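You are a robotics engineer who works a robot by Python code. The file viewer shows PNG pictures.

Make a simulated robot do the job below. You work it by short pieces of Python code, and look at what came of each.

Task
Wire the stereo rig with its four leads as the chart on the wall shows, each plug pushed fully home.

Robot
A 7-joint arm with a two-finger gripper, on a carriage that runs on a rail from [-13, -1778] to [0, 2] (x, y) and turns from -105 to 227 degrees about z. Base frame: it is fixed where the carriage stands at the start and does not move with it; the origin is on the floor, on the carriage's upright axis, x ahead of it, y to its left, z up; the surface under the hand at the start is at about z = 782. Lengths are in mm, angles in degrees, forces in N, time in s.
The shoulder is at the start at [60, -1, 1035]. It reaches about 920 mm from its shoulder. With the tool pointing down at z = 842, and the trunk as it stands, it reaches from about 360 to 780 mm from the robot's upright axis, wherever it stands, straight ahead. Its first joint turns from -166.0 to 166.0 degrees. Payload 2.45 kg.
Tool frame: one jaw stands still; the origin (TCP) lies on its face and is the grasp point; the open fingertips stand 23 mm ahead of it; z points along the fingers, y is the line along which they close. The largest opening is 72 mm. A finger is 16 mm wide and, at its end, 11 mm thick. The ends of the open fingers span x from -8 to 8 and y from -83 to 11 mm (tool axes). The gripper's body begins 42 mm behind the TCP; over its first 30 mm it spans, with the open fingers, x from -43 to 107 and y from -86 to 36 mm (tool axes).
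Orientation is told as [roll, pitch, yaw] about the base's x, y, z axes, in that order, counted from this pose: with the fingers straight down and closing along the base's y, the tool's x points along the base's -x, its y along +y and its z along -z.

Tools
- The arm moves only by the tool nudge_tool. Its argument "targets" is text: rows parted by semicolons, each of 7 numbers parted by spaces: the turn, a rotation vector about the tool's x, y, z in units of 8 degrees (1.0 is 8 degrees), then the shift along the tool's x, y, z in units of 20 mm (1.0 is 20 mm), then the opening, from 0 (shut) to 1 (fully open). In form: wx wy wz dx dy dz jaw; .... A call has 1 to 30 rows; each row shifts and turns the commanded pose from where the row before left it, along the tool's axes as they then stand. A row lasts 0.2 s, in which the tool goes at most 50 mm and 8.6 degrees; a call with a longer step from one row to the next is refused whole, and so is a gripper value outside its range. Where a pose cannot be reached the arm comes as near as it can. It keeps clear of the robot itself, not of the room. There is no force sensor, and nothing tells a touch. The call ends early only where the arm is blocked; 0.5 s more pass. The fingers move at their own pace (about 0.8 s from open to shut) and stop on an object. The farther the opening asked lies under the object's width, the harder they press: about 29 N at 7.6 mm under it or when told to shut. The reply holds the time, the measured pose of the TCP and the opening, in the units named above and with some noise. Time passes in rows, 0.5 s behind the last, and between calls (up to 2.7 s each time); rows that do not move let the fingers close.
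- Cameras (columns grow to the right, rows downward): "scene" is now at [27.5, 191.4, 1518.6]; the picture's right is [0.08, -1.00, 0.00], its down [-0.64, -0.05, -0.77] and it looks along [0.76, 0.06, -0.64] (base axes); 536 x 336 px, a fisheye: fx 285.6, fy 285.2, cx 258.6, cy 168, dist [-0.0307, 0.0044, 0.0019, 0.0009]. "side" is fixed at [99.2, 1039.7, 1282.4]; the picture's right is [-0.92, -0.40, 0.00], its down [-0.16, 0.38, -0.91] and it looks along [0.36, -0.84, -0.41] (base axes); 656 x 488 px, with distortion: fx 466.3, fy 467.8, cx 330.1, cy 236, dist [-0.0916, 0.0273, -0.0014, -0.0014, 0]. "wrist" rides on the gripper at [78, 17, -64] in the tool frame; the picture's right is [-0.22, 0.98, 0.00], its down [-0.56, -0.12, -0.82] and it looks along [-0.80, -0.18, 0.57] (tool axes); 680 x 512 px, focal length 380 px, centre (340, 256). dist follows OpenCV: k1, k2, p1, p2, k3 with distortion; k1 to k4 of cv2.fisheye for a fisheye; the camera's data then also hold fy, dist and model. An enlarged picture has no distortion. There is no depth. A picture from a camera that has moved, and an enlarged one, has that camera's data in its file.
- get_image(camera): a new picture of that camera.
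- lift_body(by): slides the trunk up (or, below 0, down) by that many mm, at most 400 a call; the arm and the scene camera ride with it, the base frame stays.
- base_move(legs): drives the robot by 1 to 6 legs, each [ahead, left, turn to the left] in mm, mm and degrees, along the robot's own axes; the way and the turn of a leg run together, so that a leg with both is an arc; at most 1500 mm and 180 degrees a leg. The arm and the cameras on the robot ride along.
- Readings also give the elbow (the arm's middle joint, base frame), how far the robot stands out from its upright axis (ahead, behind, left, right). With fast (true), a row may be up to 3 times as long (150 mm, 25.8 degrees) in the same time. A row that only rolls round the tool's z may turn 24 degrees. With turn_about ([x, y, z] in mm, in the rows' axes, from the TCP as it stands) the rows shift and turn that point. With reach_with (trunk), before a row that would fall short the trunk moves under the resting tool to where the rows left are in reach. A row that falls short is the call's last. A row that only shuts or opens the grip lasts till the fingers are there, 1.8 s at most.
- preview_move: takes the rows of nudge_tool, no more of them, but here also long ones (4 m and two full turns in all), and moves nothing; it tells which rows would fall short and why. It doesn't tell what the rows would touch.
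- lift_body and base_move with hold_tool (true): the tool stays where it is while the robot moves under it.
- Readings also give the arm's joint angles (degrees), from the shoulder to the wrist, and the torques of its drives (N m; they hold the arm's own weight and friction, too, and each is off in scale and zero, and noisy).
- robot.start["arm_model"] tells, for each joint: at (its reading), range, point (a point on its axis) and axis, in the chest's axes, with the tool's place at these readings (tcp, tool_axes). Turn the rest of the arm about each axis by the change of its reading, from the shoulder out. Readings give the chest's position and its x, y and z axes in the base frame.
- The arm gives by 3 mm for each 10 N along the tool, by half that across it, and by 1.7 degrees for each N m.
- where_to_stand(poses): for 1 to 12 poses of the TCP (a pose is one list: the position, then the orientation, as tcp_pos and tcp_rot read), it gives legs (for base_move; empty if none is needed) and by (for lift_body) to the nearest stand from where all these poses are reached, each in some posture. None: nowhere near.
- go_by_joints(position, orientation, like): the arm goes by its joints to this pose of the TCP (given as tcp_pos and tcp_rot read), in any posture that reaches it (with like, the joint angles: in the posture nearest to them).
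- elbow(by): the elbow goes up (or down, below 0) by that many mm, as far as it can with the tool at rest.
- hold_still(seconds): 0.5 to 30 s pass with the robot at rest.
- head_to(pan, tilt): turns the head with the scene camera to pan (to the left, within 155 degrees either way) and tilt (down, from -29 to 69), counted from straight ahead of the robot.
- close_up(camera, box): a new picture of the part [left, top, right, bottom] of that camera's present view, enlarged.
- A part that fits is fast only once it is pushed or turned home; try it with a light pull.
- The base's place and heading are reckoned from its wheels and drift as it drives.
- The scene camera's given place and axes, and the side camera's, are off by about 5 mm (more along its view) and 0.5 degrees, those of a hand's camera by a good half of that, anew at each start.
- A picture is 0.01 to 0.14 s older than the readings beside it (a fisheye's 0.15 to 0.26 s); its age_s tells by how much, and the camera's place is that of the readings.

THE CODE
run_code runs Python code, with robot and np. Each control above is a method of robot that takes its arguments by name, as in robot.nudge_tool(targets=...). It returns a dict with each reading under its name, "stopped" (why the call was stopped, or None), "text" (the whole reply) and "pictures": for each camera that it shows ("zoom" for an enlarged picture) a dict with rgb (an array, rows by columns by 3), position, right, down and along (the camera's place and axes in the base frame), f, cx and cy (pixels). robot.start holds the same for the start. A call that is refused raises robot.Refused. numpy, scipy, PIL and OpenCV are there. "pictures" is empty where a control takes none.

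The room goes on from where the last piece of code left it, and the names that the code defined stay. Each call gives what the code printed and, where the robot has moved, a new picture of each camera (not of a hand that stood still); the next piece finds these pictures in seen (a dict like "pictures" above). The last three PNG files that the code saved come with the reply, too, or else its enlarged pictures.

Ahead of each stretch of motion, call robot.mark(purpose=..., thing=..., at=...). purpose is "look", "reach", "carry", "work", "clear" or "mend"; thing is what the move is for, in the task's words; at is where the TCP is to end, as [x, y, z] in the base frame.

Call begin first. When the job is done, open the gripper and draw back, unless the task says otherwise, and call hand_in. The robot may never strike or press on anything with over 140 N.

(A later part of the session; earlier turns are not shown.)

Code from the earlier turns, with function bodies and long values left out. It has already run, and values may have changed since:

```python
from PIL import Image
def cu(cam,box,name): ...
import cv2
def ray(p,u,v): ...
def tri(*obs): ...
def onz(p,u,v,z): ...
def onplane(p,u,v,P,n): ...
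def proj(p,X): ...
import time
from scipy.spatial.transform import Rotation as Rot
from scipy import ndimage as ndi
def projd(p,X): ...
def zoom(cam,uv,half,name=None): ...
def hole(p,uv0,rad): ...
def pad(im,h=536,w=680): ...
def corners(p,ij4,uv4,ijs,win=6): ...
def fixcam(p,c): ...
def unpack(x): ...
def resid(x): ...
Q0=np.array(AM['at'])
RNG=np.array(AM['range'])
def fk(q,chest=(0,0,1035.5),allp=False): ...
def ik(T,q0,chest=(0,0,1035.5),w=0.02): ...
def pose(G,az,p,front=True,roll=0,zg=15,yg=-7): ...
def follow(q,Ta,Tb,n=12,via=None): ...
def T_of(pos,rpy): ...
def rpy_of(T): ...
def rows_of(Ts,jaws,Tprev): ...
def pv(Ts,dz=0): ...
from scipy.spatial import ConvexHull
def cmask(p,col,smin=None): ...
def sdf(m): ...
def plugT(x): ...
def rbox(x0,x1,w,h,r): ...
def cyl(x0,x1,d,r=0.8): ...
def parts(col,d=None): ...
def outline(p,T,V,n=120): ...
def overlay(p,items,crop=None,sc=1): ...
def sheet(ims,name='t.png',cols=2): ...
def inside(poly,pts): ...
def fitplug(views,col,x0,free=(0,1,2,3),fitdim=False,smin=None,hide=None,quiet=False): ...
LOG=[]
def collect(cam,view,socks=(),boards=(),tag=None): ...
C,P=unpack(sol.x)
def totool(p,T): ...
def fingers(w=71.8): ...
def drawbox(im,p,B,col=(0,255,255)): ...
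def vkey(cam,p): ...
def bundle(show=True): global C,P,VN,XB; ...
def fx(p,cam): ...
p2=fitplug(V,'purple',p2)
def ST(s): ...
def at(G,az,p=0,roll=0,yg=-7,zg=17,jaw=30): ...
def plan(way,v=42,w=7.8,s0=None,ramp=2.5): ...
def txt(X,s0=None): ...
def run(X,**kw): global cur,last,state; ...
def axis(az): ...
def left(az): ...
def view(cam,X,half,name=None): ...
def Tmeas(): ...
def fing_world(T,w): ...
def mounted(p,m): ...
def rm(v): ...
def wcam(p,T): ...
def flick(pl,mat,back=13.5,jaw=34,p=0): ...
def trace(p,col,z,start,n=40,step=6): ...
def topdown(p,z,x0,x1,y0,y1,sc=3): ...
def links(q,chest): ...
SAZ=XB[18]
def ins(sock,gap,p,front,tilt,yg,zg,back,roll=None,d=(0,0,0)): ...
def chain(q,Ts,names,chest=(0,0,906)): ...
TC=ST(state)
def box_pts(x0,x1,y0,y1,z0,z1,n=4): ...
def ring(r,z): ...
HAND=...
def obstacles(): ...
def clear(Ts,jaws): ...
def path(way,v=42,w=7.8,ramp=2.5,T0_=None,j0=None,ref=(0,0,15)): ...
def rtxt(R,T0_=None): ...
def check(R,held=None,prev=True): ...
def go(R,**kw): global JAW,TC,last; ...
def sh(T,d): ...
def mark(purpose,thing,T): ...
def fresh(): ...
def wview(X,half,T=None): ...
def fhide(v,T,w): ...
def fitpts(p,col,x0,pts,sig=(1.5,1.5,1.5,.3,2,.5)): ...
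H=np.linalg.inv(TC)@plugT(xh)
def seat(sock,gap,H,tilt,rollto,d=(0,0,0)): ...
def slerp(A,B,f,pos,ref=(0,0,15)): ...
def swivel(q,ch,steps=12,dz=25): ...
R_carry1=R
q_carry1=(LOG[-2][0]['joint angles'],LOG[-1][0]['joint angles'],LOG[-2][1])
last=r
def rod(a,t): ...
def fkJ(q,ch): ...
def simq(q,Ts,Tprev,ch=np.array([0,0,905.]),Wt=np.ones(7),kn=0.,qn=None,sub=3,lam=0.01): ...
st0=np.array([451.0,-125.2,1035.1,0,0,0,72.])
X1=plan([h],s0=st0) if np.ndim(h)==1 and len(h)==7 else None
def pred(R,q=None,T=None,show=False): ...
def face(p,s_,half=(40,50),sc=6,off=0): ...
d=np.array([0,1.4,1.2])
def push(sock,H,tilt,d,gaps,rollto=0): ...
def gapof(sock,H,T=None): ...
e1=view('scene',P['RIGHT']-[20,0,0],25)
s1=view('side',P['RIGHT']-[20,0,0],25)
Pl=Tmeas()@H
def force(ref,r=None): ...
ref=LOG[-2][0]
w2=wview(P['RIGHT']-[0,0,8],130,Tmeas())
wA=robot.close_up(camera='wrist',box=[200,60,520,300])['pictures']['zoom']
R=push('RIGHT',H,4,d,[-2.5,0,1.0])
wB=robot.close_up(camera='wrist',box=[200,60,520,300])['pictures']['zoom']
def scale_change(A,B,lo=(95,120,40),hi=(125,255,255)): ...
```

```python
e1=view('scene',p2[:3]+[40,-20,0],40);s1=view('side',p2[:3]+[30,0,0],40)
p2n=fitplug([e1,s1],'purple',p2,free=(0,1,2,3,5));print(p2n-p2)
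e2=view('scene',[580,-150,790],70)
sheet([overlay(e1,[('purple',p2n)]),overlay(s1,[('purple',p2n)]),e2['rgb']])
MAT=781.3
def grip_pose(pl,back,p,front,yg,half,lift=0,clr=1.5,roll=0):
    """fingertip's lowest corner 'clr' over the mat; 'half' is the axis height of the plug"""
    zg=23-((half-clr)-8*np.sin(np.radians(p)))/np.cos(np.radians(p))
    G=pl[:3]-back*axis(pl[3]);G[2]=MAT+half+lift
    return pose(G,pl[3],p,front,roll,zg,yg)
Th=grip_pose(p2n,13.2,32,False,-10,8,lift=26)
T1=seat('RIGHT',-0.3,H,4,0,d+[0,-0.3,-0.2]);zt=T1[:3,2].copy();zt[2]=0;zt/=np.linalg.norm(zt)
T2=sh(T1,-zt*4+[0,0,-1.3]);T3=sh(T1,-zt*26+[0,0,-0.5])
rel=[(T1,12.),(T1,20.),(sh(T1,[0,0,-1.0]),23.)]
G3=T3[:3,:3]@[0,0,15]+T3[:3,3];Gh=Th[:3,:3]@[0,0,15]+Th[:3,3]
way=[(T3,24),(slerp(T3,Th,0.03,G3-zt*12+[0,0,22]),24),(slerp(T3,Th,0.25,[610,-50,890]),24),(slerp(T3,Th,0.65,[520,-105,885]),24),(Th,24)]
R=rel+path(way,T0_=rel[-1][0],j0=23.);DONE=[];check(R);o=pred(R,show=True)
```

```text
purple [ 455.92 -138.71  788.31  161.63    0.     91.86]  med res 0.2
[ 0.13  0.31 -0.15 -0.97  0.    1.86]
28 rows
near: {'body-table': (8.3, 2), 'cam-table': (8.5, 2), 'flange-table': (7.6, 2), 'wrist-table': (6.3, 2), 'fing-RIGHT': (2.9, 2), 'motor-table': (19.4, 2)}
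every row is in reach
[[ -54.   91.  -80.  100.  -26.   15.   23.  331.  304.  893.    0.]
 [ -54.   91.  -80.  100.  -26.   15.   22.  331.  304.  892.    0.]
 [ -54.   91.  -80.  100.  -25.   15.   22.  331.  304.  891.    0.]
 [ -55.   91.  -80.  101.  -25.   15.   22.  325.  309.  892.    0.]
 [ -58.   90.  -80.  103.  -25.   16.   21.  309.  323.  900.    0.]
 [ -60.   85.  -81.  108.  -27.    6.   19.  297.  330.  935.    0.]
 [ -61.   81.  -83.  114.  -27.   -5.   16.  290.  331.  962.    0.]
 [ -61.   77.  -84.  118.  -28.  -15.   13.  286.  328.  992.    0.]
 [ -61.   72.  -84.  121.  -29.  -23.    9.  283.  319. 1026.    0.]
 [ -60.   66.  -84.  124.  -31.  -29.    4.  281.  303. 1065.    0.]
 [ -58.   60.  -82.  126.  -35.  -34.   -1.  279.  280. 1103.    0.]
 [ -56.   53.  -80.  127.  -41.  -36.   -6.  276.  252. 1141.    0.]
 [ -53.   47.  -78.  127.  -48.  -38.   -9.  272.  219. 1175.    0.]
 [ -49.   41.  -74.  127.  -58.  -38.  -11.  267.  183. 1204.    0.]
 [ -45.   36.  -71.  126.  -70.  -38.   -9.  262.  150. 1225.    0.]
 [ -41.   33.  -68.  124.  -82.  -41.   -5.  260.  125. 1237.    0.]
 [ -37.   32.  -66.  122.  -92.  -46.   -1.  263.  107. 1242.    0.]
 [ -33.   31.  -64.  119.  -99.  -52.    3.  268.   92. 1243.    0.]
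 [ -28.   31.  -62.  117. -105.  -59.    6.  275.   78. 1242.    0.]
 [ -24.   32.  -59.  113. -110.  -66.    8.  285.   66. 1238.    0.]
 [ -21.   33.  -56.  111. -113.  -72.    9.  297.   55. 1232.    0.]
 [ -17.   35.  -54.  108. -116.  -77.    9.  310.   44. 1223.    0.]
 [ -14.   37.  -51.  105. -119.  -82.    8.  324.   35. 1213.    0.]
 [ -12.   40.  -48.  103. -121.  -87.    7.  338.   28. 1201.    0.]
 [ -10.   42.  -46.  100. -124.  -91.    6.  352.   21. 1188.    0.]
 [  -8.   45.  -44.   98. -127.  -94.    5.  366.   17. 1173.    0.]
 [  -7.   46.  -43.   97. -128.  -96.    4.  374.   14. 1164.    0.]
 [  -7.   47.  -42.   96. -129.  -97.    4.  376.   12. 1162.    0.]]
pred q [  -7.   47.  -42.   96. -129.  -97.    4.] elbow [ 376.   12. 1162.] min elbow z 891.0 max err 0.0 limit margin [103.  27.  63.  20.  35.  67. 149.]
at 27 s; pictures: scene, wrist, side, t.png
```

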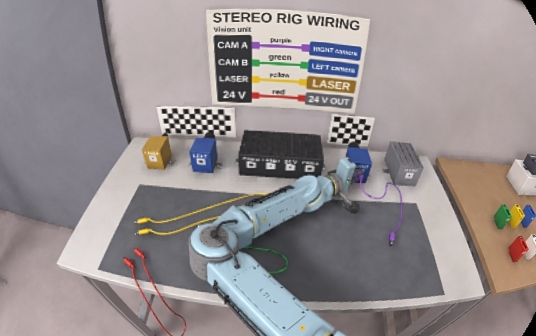

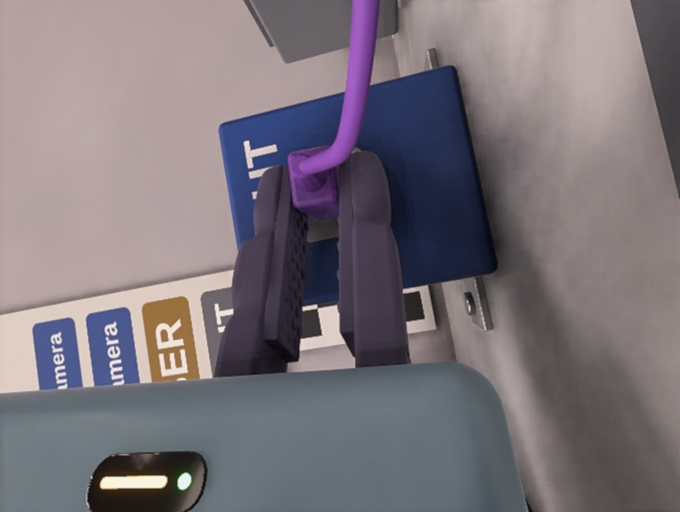

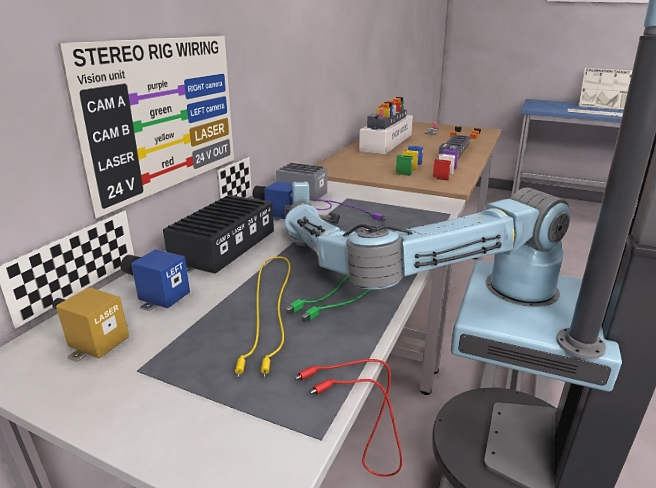

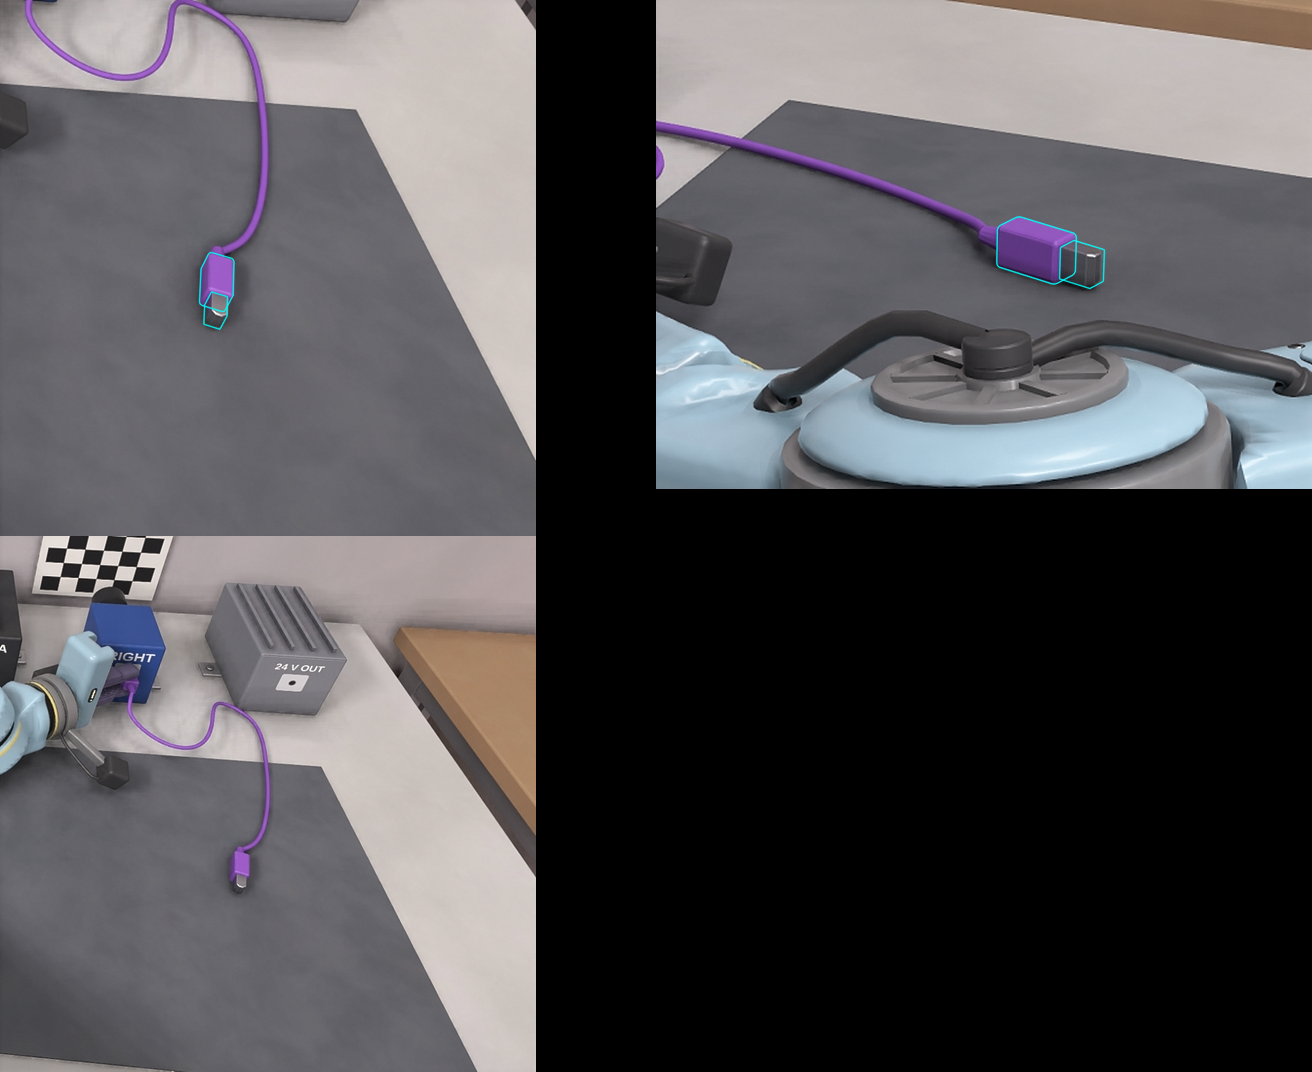

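```python
T4=slerp(T3,Th,0.03,G3-zt*12+[0,0,24])
R=[(T1,0.),(T1,23.)]+path([(T2,23),(T3,23),(T4,23)],T0_=T1,j0=23.,v=14,ramp=1.5);check(R,prev=False)
mark('clear','purple lead, plug in the RIGHT camera',T4);r=go(R);DONE=['RIGHT'];fresh()
def inspect(sock,col,roll=0,cams=('side','scene')):
    x=np.r_[P[sock],SAZ,0,roll];vs=[view(c,P[sock]-[15,0,0],22) for c in cams]
    return x,vs
x,vs=inspect('RIGHT','purple');w2=wview(P['RIGHT']-[15,0,0],100,Tmeas())
sheet([overlay(v,[('purple',x)]) for v in vs]+[w2['rgb'],overlay(w2,[('purple',x)])])
```

```text
8 rows
near: {'body-table': (8.0, 2), 'cam-table': (8.2, 2), 'flange-table': (7.3, 2), 'wrist-table': (6.0, 2), 'fing-RIGHT': (2.9, 1), 'motor-table': (19.1, 2)}
8 rows; t 29.4 stopped None | cmd [650.97 -24.69 847.71] 
  err [0.43 0.59 1.09] [ 0.05 -0.16 -0.2 ] grip 23.0 q [-59.2, 85.9, -80.3, 105.9, -27.9, 11.2, 20.1] 
  tau [-0.24, -20.63, -10.78, -0.08, -0.25, 0.21, 0.05] chest 904.5
   ["joints allow a turn about the tool's z of: [250.0, -230.0]"]
at 29 s; pictures: scene, wrist, side, t.png
```

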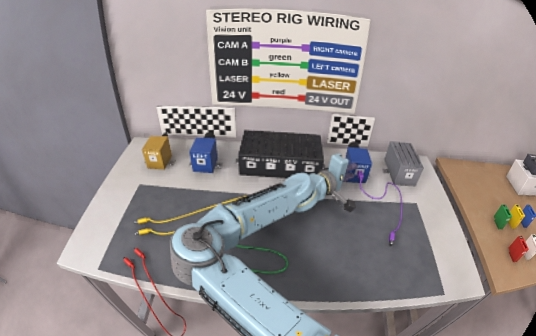

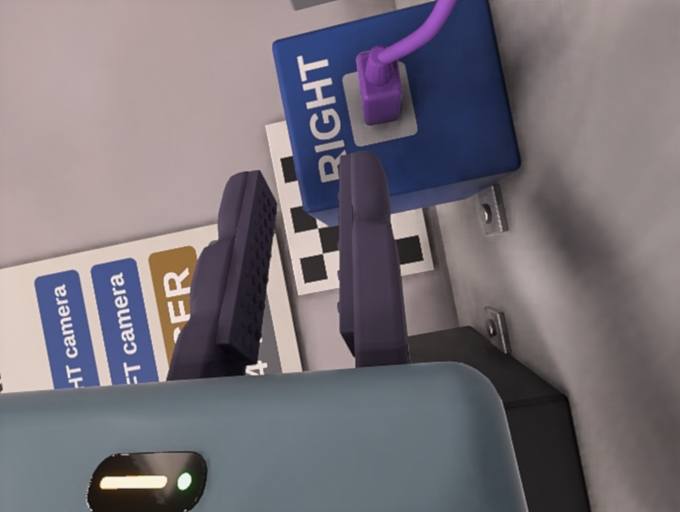

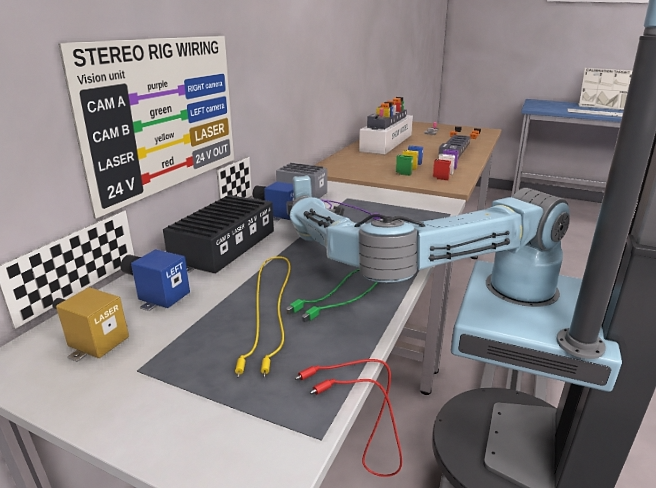

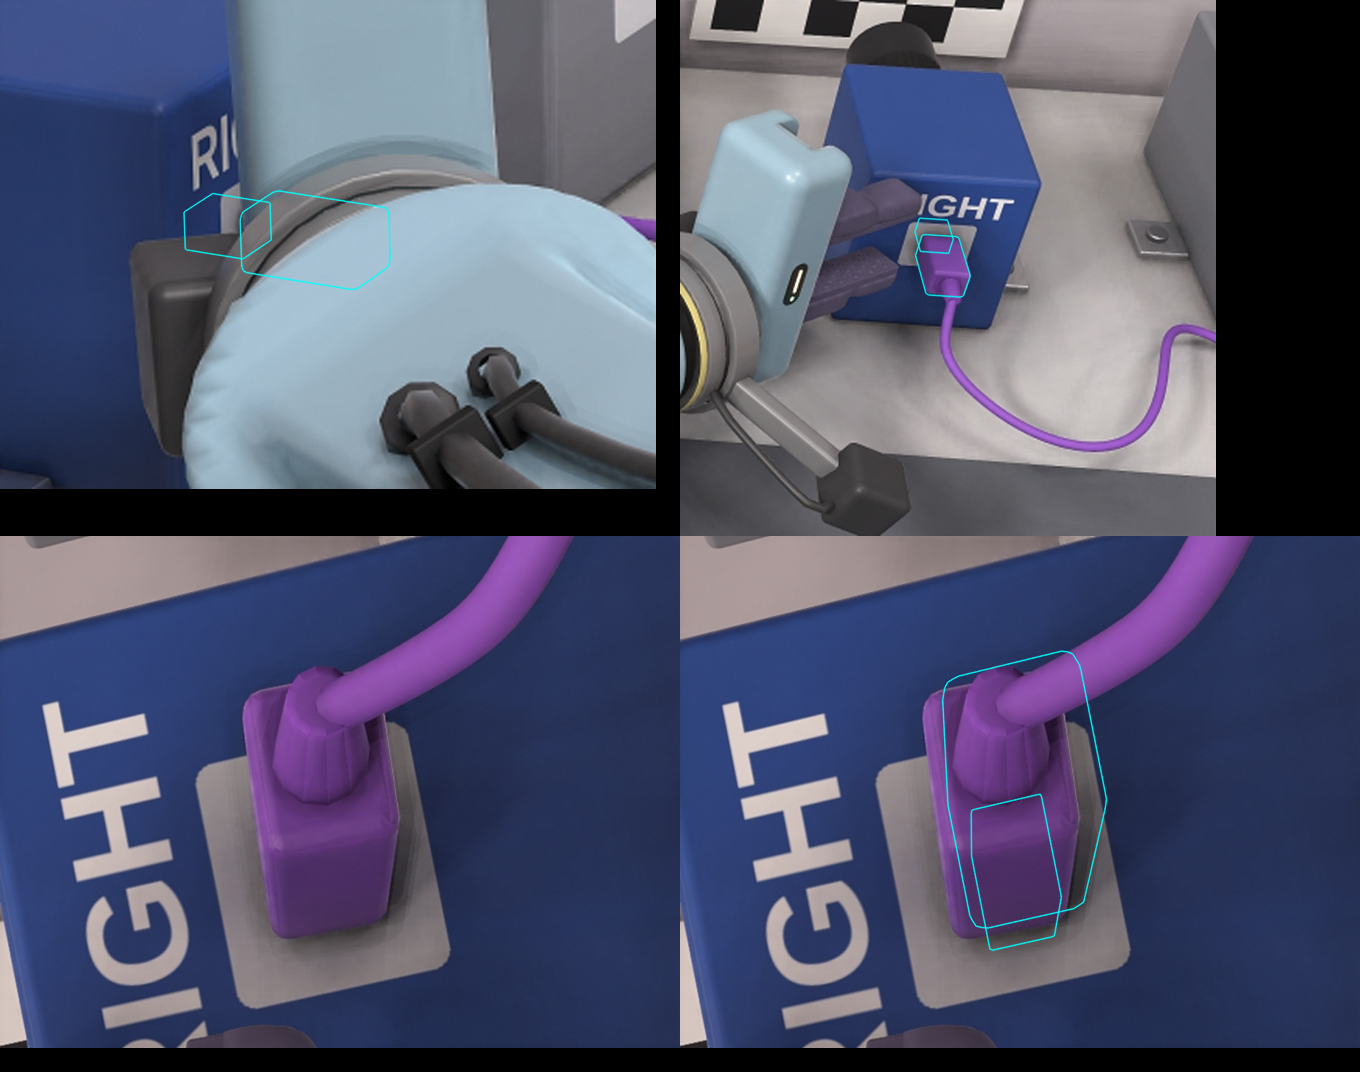

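```python
def gp(T): return T[:3,:3]@[0,0,15]+T[:3,3]
def via(A,B,spec,pert,jaw):
    """spec: list of (fraction, position); pert: rotation vectors (deg, base axes) added at each"""
    out=[]
    for (f,pos),pr in zip(spec,pert):
        T=slerp(A,B,f,pos);Rn=Rot.from_rotvec(np.radians(pr)).as_matrix()@T[:3,:3];T[:3,:3]=Rn;T[:3,3]=np.array(pos)-Rn@[0,0,15];out.append((T,jaw))
    return out+[(B,jaw)]
def score(o,R,zmin):
    m=np.minimum(o[:,:7]-RNG[:,0],RNG[:,1]-o[:,:7])[len(o)//4:].min()
    return len(R)+max(0,zmin-o[len(o)//3:,9].min())*0.05+max(0,10-m)*0.3+o[:,10].max()*2+max(0,25-abs(o[-1,5]))*0.15
def search(q,A,B,spec,jaw,zmin=1020,n=60,sig=22,seed=0,free=None,j0=None,post=None):
    rng=np.random.default_rng(seed);free=range(len(spec)) if free is None else free
    def ev(pert):
        R=path(via(A,B,spec,pert,jaw),T0_=A,j0=jaw if j0 is None else j0);o=simq(q,[x[0] for x in R],A,kn=0.03,qn=Q0,sub=2)
        low=min((np.vstack(list(HAND.values()))@T[:3,:3].T+T[:3,3])[:,2].min() for T,_ in R[2:-3])
        return score(o,R,zmin)+max(0,MAT+25-low)*0.3+(post(o) if post else 0),R,o
    best=np.zeros((len(spec),3));bs,bR,bo=ev(best)
    for i in range(n):
        c=best.copy()
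        s_=sig*(1.2-i/n);common=rng.normal(0,s_,3)
        for k in free: c[k]+=common*0.8+rng.normal(0,s_*0.5,3)
        s,R,o=ev(c)
        if s<bs: best,bs,bR,bo=c,s,R,o
    print('score',round(bs,1),'rows',len(bR),'pert',best.round().tolist(),'end',bo[-1].round(),'min elbow',bo[len(bo)//3:,9].min().round());return best,bR,bo
spec=[(0.25,[610,-50,895]),(0.65,[520,-105,890])]
R=path(via(TC,Th,spec,np.zeros((2,3)),24));o=pred(R)
Tg2=grip_pose(p2n,13.2,32,False,-8.2,8);o2=pred(path([(Tg2,22)],T0_=Th),o[-1,:7],Th)
Tpre=seat('CAMA',32,H,5,0,(0,1,8));G0=gp(Tg2)
spec2=[(0.06,G0+[2,3,38]),(0.4,[520,-70,890]),(0.8,[595,60,885])]
t0=time.time();b,Rb,ob=search(o2[-1,:7],Tg2,Tpre,spec2,0,free=(1,2),n=120);print(time.time()-t0);print(ob[::2].round())
```

```text
pred q [  -7.   47.  -42.   97. -129.  -96.    4.] elbow [ 375.   13. 1163.] min elbow z 931.0 max err 0.0 limit margin [103.  33.  63.  21.  35.  68. 152.]
pred q [  -6.   49.  -40.   97. -130.  -92.    2.] elbow [ 384.    9. 1151.] min elbow z 1151.0 max err 0.0 limit margin [157.  69. 105.  50.  34.  68. 168.]
score 24.0 rows 24 pert [[0.0, 0.0, 0.0], [-1.0, 20.0, 15.0], [-11.0, 6.0, 8.0]] end [ -43.   57.  -23.   95. -101.   81.   35.  332.  236. 1095.    0.] min elbow 1095.0
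14.215845346450806
[[  -6.   47.  -40.   98. -130.  -92.    3.  379.    8. 1159.    0.]
 [  -8.   40.  -42.  101. -128.  -88.    8.  341.   12. 1200.    0.]
 [ -15.   33.  -44.  104. -127.  -80.   20.  301.   37. 1231.    0.]
 [ -25.   29.  -47.  109. -128.  -64.   27.  269.   64. 1249.    0.]
 [ -34.   26.  -50.  115. -130.  -43.   29.  240.   87. 1260.    0.]
 [ -44.   25.  -52.  122. -128.  -20.   28.  220.  110. 1264.    0.]
 [ -47.   25.  -46.  126. -123.    4.   23.  214.  123. 1262.    0.]
 [ -44.   27.  -34.  127. -125.   29.   26.  227.  132. 1252.    0.]
 [ -46.   33.  -29.  123. -121.   47.   29.  248.  166. 1226.    0.]
 [ -46.   41.  -27.  116. -115.   61.   31.  275.  198. 1189.    0.]
 [ -45.   50.  -25.  106. -108.   72.   33.  306.  225. 1140.    0.]
 [ -44.   57.  -24.   96. -102.   80.   35.  329.  236. 1100.    0.]]
at 29 s; pictures: none, as the robot has not moved
```

```python
b_cama=b
check(R,prev=False)
mark('reach','purple lead, second plug',Th);r=go(R);fresh()
Tm=Tmeas();w1=wview(p2n[:3]-13*axis(162),90,Tm)
pw=fitplug([w1],'purple',p2n,free=(0,1,2,3,5));print(pw-p2n)
x,vs=inspect('RIGHT','purple')
sheet([overlay(w1,[('purple',pw)])]+[overlay(v,[('purple',x)]) for v in vs[:1]]+[vs[0]['rgb']])
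```

```text
23 rows
near: {'fing-plugRIGHT': (19.1, 0)}
23 rows; t 34.3 stopped None | cmd [ 475.52 -155.76  832.54] 
  err [0.08 1.06 1.16] [ 0.11  0.07 -0.08] grip 24.2 q [-17.8, 58.3, -65.1, 96.5, -109.7, -108.2, -6.2] 
  tau [0.85, -20.49, -6.6, -4.66, -0.47, -0.68, -0.02] chest 904.8
   ["joints allow a turn about the tool's z of: [180.0, -210.0]"]
purple [ 452.99 -136.94  788.54  162.47    0.     90.48]  med res 0.04
[-2.93  1.77  0.23  0.84  0.   -1.38]
at 34 s; pictures: scene, wrist, side, t.png
```

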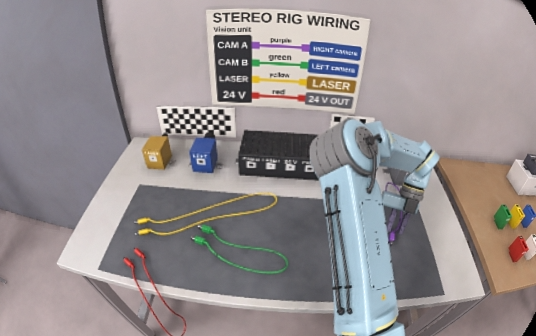

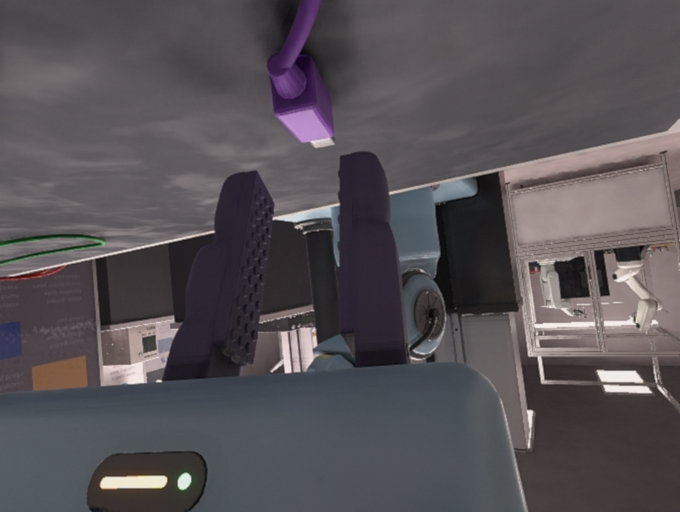

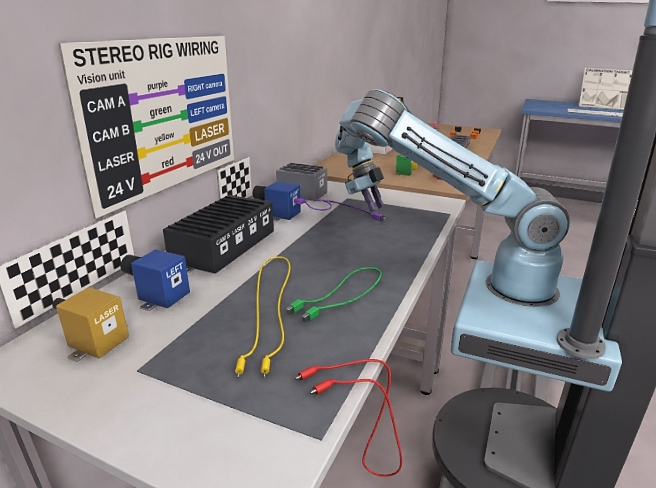

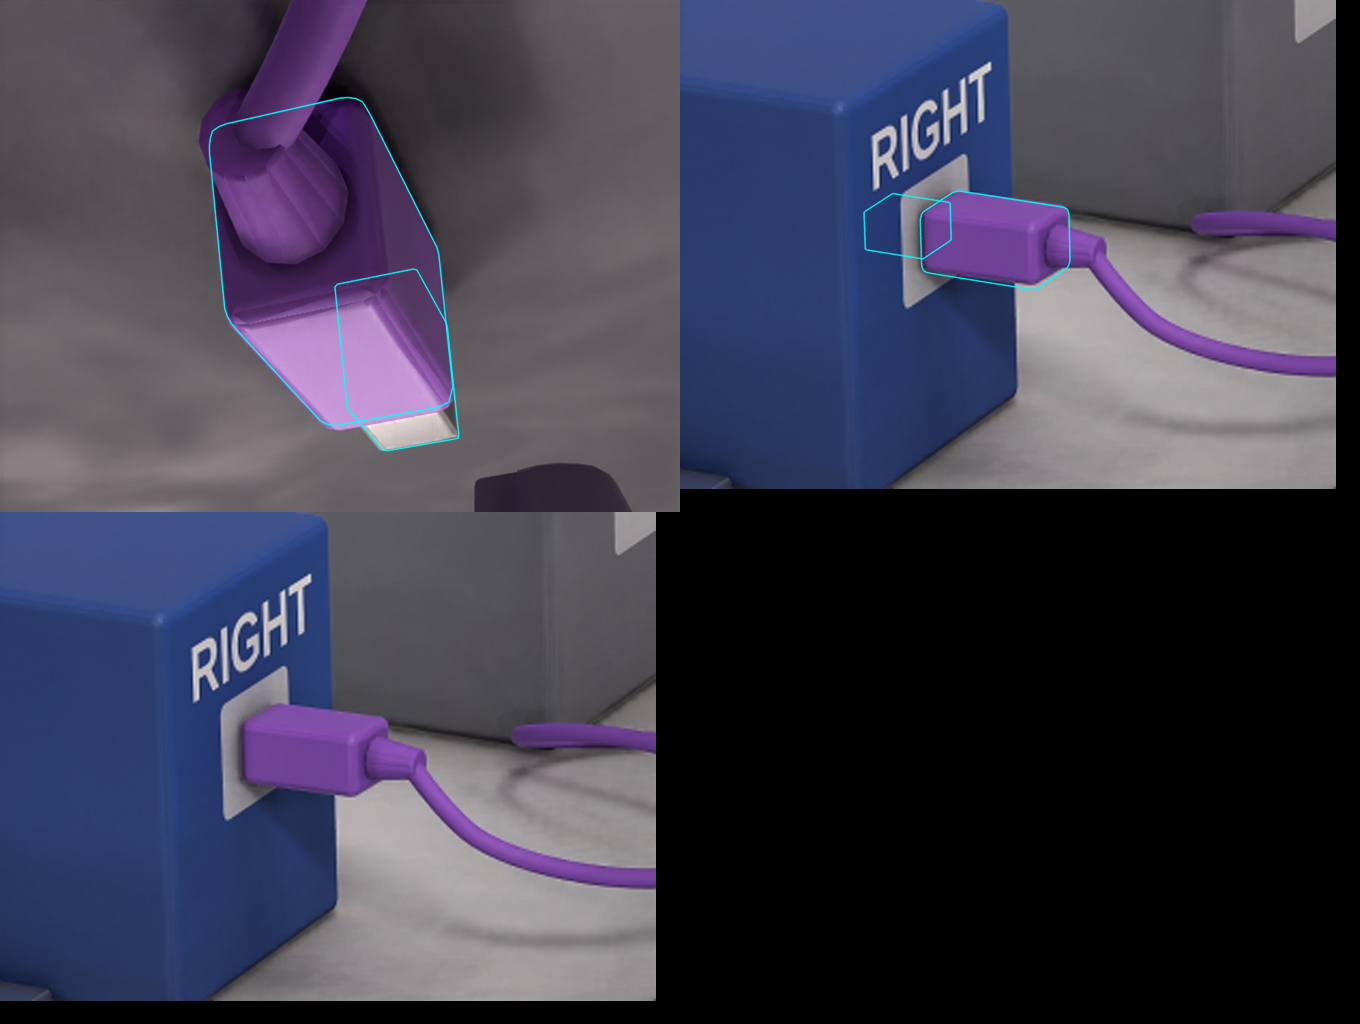

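```python
RUNS=[(Q0,ST(st0),[ST(s) for s in X1],[43.3,29.2,36.7,117.4,-38.7,48.2,-164.7]),(q_carry1[0],q_carry1[2],[x[0] for x in R_carry1],q_carry1[1]),(LOG[-2][0]['joint angles'],LOG[-2][1],[x[0] for x in R],last['joint angles'])]
for kn,qn,nm in((0,Q0,'0'),(0.01,Q0,'Q0'),(0.03,Q0,'Q0'),(0.01,RNG.mean(1),'mid'),(0.03,RNG.mean(1),'mid')):
    print(kn,nm,[ (simq(q0,Ts,Tp,kn=kn,qn=qn,sub=2)[-1,:7]-q1).round().tolist() for q0,Tp,Ts,q1 in RUNS])
def along_ray(pl,cam,ref):
    dr=pl[:3]-cam['position'];a_=axis(pl[3]);t=((ref-pl[:3])@a_)/(dr@a_);x=pl.copy();x[:3]+=t*dr;return x
pw2=along_ray(pw,w1,p2n[:3]+1.3*axis(162));print(pw2)
```

```text
0 0 [[-5.0, -2.0, -7.0, 0.0, 5.0, -1.0, -5.0], [-0.0, 1.0, -1.0, 0.0, 8.0, 1.0, -8.0], [-0.0, 0.0, -1.0, 0.0, 0.0, -0.0, -0.0]]
0.01 Q0 [[-4.0, -1.0, -5.0, 0.0, 4.0, -1.0, -4.0], [-0.0, 1.0, -1.0, 0.0, 7.0, 1.0, -7.0], [4.0, -6.0, 10.0, 0.0, -9.0, 6.0, 4.0]]
0.03 Q0 [[-2.0, -1.0, -3.0, 0.0, 3.0, -1.0, -3.0], [-0.0, 0.0, -0.0, 0.0, 4.0, 0.0, -4.0], [11.0, -12.0, 23.0, 0.0, -20.0, 12.0, 10.0]]
0.01 mid [[-5.0, -2.0, -8.0, 0.0, 6.0, -2.0, -5.0], [-0.0, 1.0, -1.0, 0.0, 8.0, 1.0, -7.0], [2.0, -3.0, 5.0, 0.0, -5.0, 3.0, 2.0]]
0.03 mid [[-6.0, -2.0, -8.0, 0.0, 7.0, -2.0, -6.0], [-0.0, 1.0, -0.0, 0.0, 4.0, 0.0, -4.0], [5.0, -7.0, 12.0, 0.0, -11.0, 8.0, 5.0]]
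[ 454.79 -137.98  789.44  162.47    0.     90.48]
at 34 s; pictures: none, as the robot has not moved
```

```python
_simq=simq
def simq(q,Ts,Tprev,kn=0,qn=None,**k): return _simq(q,Ts,Tprev,**k)
def err(): return Tmeas()[:3,3]-TC[:3,3]
pcm=pw2.copy();pcm[:3]-=err();MAT=pcm[2]-8
Tg=grip_pose(pcm,13.4,32,False,-8.3,8,clr=2.0);MAT=781.3
R=path([(sh(grip_pose(pcm,13.4,32,False,-9,8),[0,0,13]),23),(Tg,22)],v=9,ramp=1.5)+[(Tg,0.)]
mark('reach','purple lead, second plug',Tg);r=go(R);fresh()
Tm=Tmeas();x0=pw2.copy();x0[:3]+=1.8*left(162.5);x0[5]=90
w1=wview(x0[:3]-13*axis(162),75,Tm);s1=view('side',x0[:3],25)
Image.fromarray(w1['rgb']).save('w1.png');sheet([overlay(w1,[('purple',x0)]),overlay(s1,[('purple',x0)])])
```

```text
6 rows; t 36.3 stopped None | cmd [ 475.56 -154.33  806.03] 
  err [0.74 0.33 0.17] [ 0.06  0.19 -0.27] grip 12.1 q [-17.6, 60.9, -63.8, 97.4, -109.4, -104.9, -8.9] 
  tau [0.27, -21.05, -7.18, -4.07, -0.51, -0.64, -0.02] chest 904.7
   ["joints allow a turn about the tool's z of: [180.0, -200.0]"]
at 36 s; pictures: scene, wrist, side, w1.png, t.png
```

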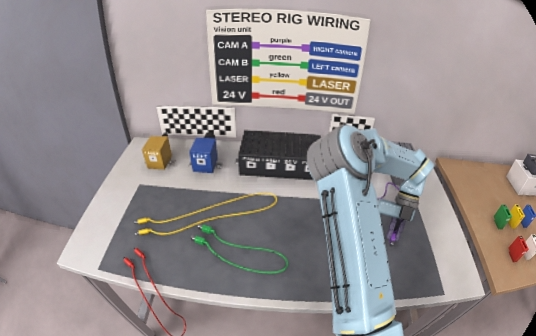

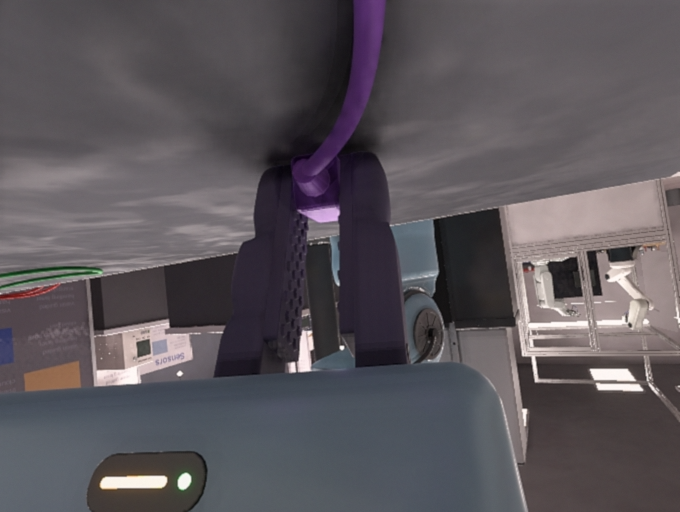

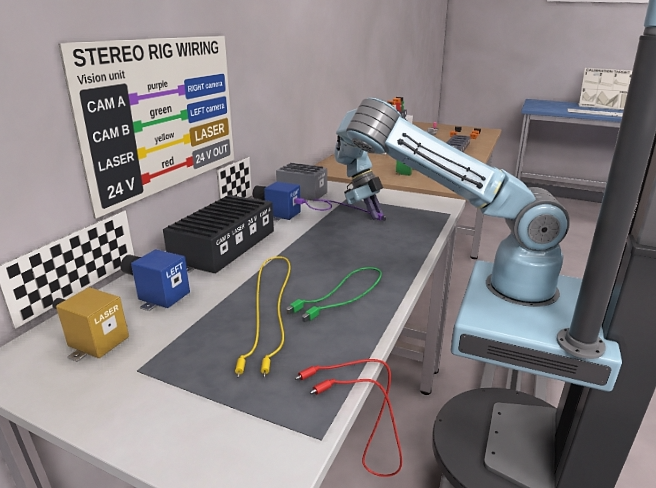

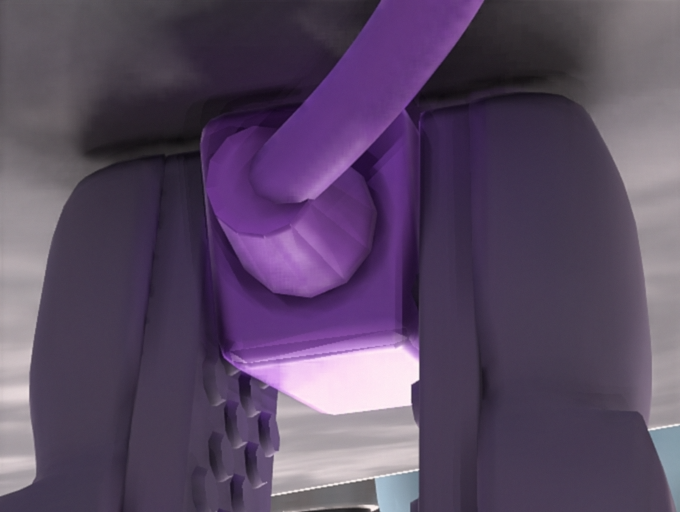

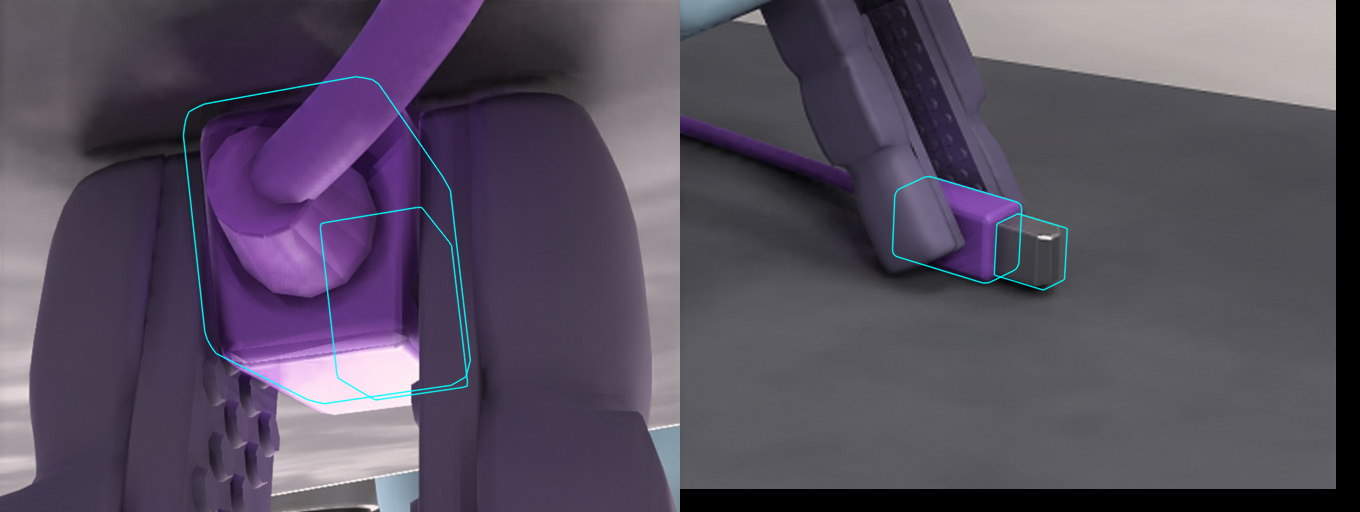

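```python
xh=fitpts(w1,'purple',x0,[(201,150),(211,260),(220,345),(235,112),(290,100),(255,378),(305,405),(350,413),(405,407)])
H=np.linalg.inv(Tm)@plugT(xh);print(H)
sheet([overlay(w1,[('purple',xh)])],cols=1)
Tpre=seat('CAMA',26,H,5,0,(0,1,6));G0=gp(TC)
spec2=[(0.06,G0+[2,3,38]),(0.4,[520,-70,890]),(0.8,[600,62,882])]
b,R,ob=search(np.array(last['joint angles']),TC,Tpre,spec2,0,free=(1,2),n=160,zmin=1060);print(ob[::2].round());check(R,12)
```

```text
[ 454.35 -140.8   790.65  162.35    0.59   90.2 ] [ 0.1  -1.11  1.21 -0.12  0.59  0.2 ] res px [-1.13  0.19 -0.05 -0.9   1.48  0.74  0.98 -1.19  0.45]
[[ -0.85  -0.52  -0.   -12.81]
 [  0.    -0.    -1.    -5.85]
 [  0.52  -0.85   0.    26.45]
 [  0.     0.     0.     1.  ]]
score 27.1 rows 24 pert [[0.0, 0.0, 0.0], [1.0, -1.0, -9.0], [-1.0, 15.0, 17.0]] end [-62.  74. -59.  93. -59.  50.  28. 274. 334. 998.   0.] min elbow 998.0
[[ -18.   60.  -65.   98. -109. -104.   -9.  412.   78. 1095.    0.]
 [ -20.   53.  -68.  102. -106. -102.   -4.  387.   81. 1135.    0.]
 [ -24.   49.  -72.  107. -101.  -97.    2.  362.   93. 1163.    0.]
 [ -30.   46.  -76.  112.  -96.  -89.    7.  336.  115. 1182.    0.]
 [ -38.   44.  -81.  118.  -90.  -79.   11.  309.  147. 1193.    0.]
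 [ -49.   45.  -86.  124.  -81.  -66.   12.  281.  194. 1188.    0.]
 [ -62.   52.  -88.  127.  -69.  -52.   13.  247.  265. 1152.    0.]
 [ -70.   63.  -87.  123.  -62.  -37.   22.  218.  328. 1088.    0.]
 [ -73.   71.  -84.  119.  -63.  -20.   33.  211.  355. 1037.    0.]
 [ -69.   66.  -69.  112.  -75.   13.   38.  226.  339. 1060.    0.]
 [ -65.   69.  -62.  103.  -66.   34.   31.  251.  336. 1034.    0.]
 [ -63.   73.  -60.   94.  -59.   48.   28.  271.  335. 1002.    0.]]
24 rows
near: {'fing-table': (8.6, 0), 'body-table': (15.7, 23), 'flange-table': (15.8, 23), 'wrist-table': (15.3, 23), 'cam-table': (16.5, 23)}
every row is in reach
at 36 s; pictures: scene, wrist, side, t.png
```

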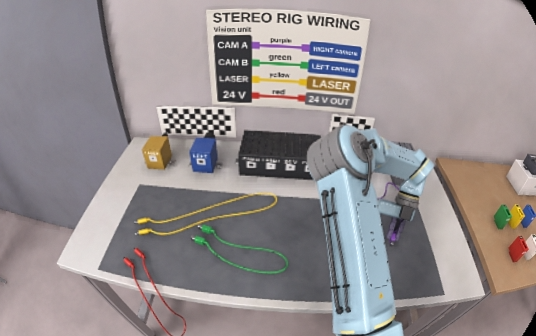

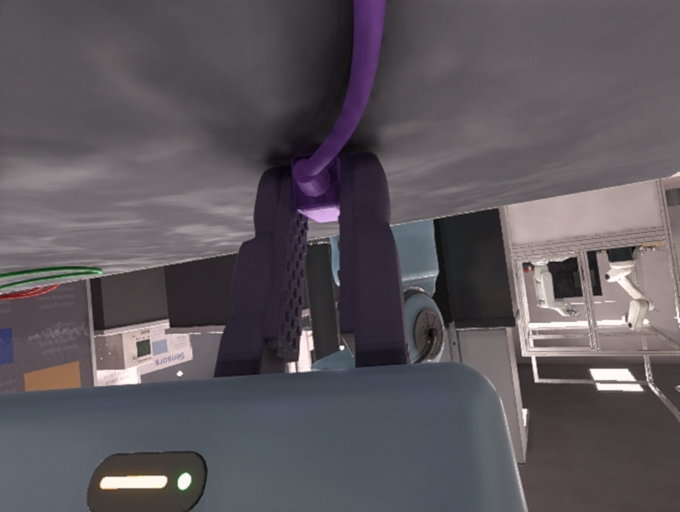

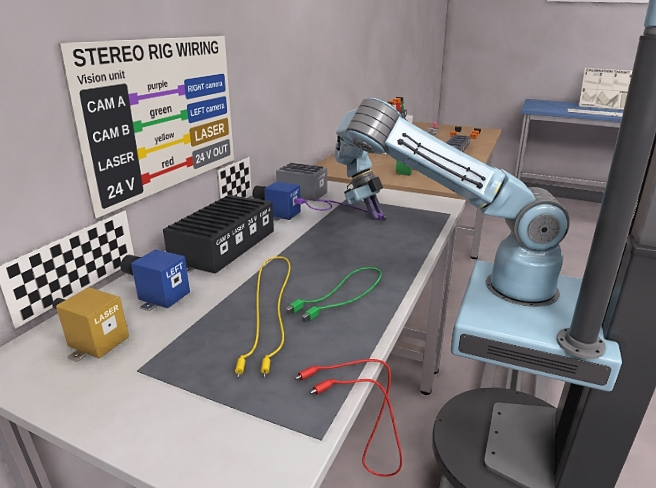

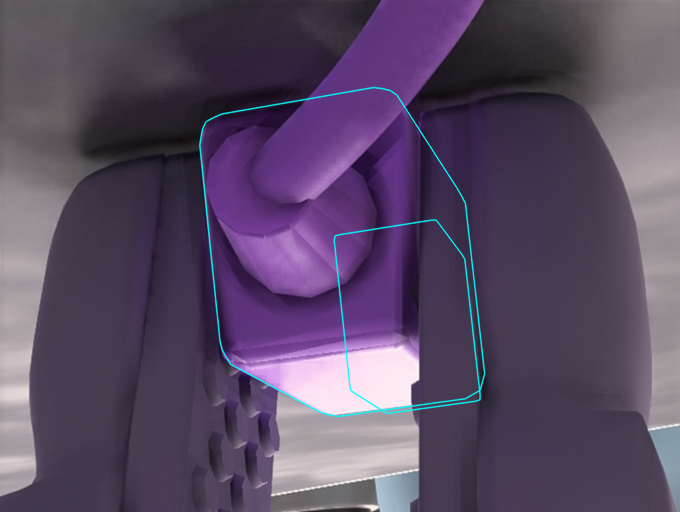

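```python
mark('carry','purple lead, plug for CAM A',Tpre);r=go(R);print(last['elbow']);fresh()
Tm=Tmeas();w2=wview(P['CAMA']-[0,0,0],130,Tm);e1=view('scene',P['CAMA']-[40,0,0],45);s1=view('side',P['CAMA']-[20,0,0],25)
Pl=Tm@H
sheet([face(w2,'CAMA'),overlay(w2,[('purple',Pl)]),overlay(e1,[('purple',Pl)]),overlay(s1,[('purple',Pl)])])
```

```text
24 rows; t 41.6 stopped None | cmd [645.14 103.77 829.44] 
  err [-0.34  1.13  0.06] [ 0.21  0.15 -0.3 ] grip 12.1 q [-61.9, 73.7, -59.1, 93.0, -59.0, 50.6, 27.2] 
  tau [0.32, -23.38, -8.81, -2.48, -0.82, 0.28, 0.04] chest 904.1
   ["joints allow a turn about the tool's z of: [220.0, -200.0]"]
[277.1, 332.8, 999.4]
at 42 s; pictures: scene, wrist, side, t.png
```

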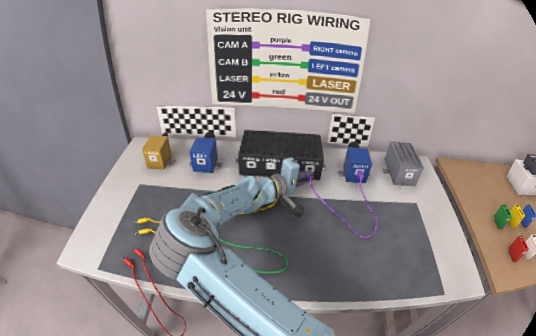

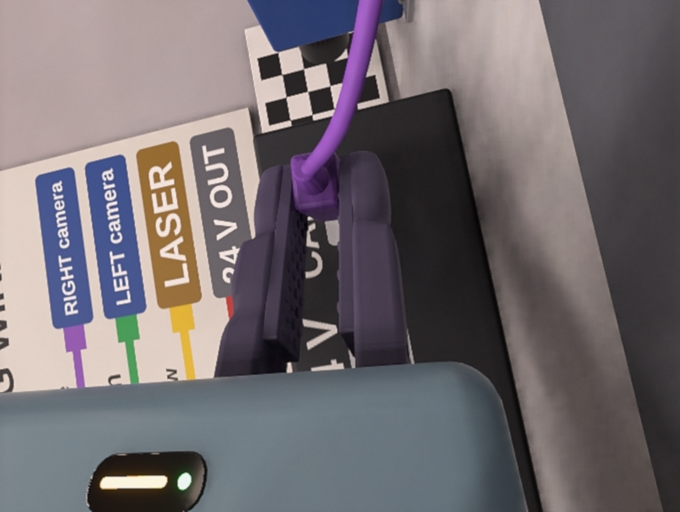

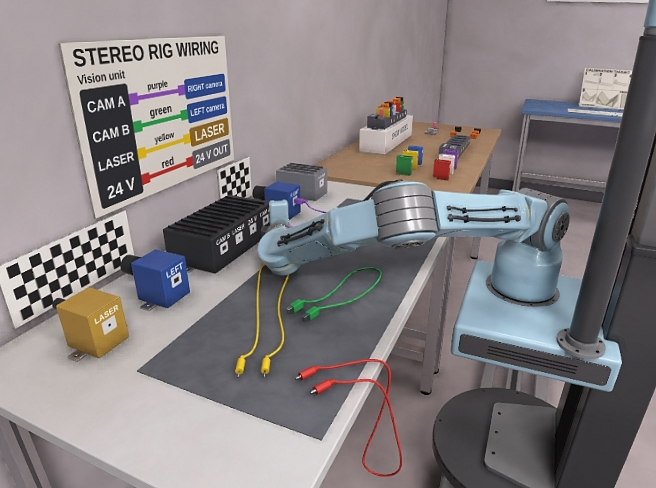

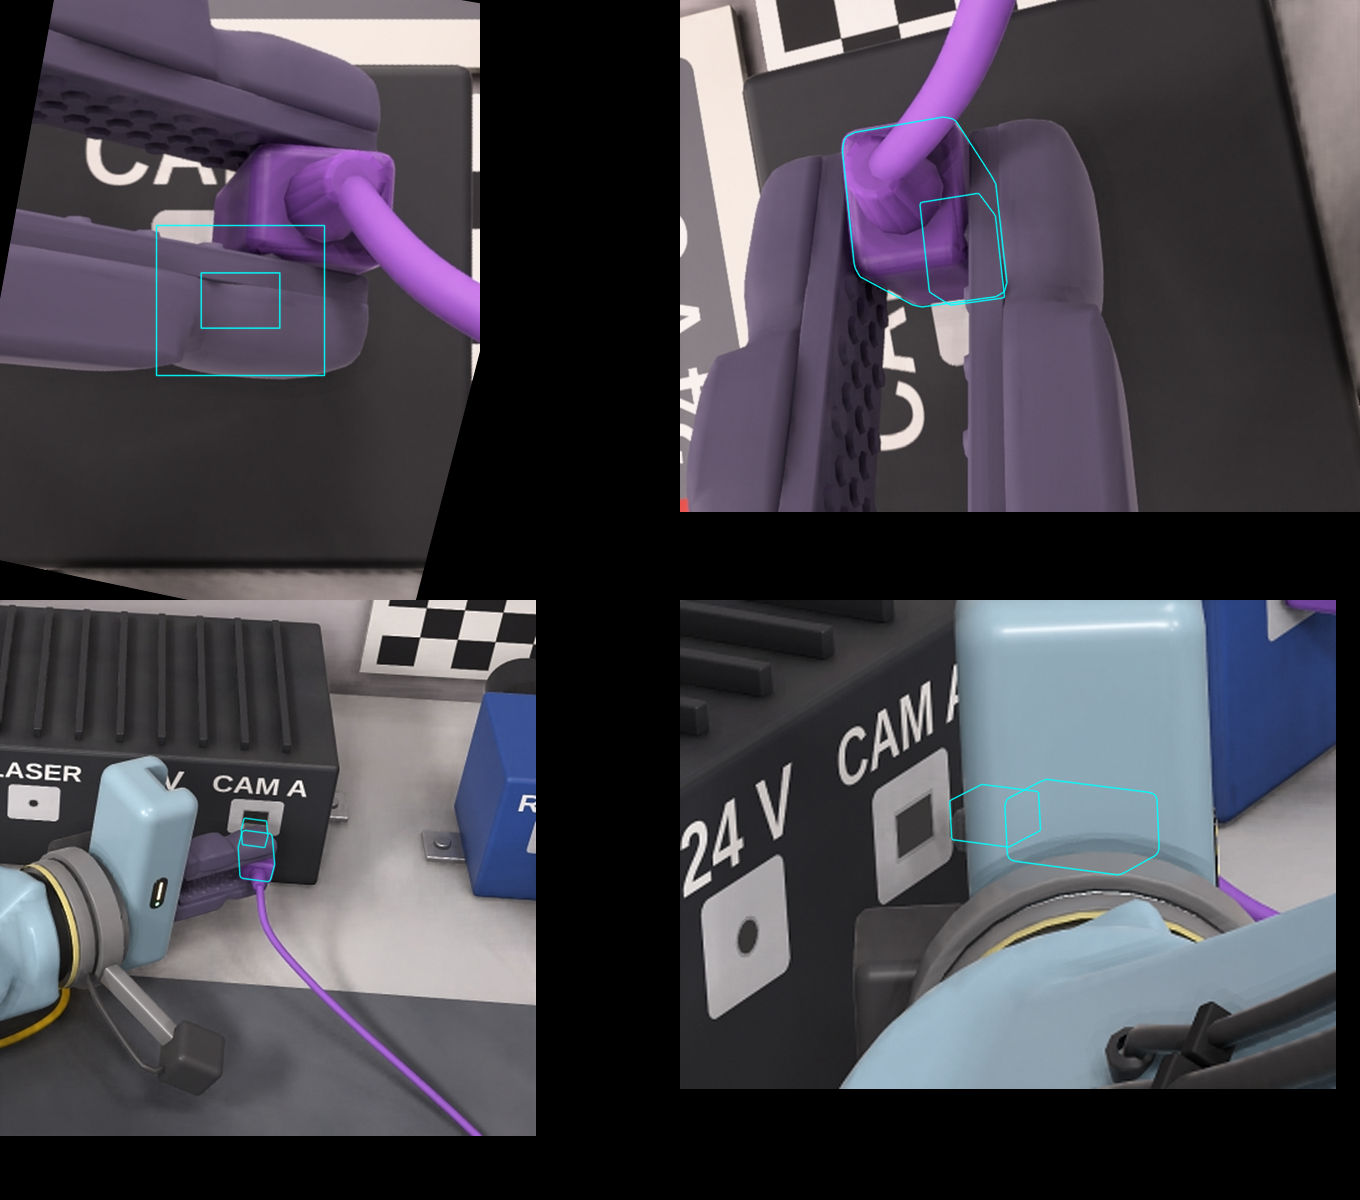

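```python
d=np.array([0,-0.2,2.7])
Tn=seat('CAMA',16,H,5,0,d)
R=path([(Tn,0)],v=5,ramp=1.5);check(R,12,prev=False)
r=go(R);fresh();ref=last
w2=wview(P['CAMA'],100,TC);s1=view('side',P['CAMA']-[10,0,0],22)
sheet([face(w2,'CAMA',(25,25),10),overlay(w2,[('purple',TC@H)]),s1['rgb']])
```

```text
4 rows
near: {'body-table': (12.4, 3), 'cam-table': (13.2, 3), 'flange-table': (12.5, 3), 'wrist-table': (12.0, 3)}
4 rows; t 42.6 stopped None | cmd [655.14 102.48 826.14] 
  err [-0.04  2.02 -0.64] [ 0.24  0.28 -0.2 ] grip 12.1 q [-60.6, 74.2, -58.7, 90.9, -58.8, 51.1, 26.2] 
  tau [0.46, -23.37, -8.66, -3.13, -0.81, 0.29, -0.02] chest 904.1
   ["joints allow a turn about the tool's z of: [220.0, -200.0]"]
at 43 s; pictures: scene, wrist, side, t.png
```

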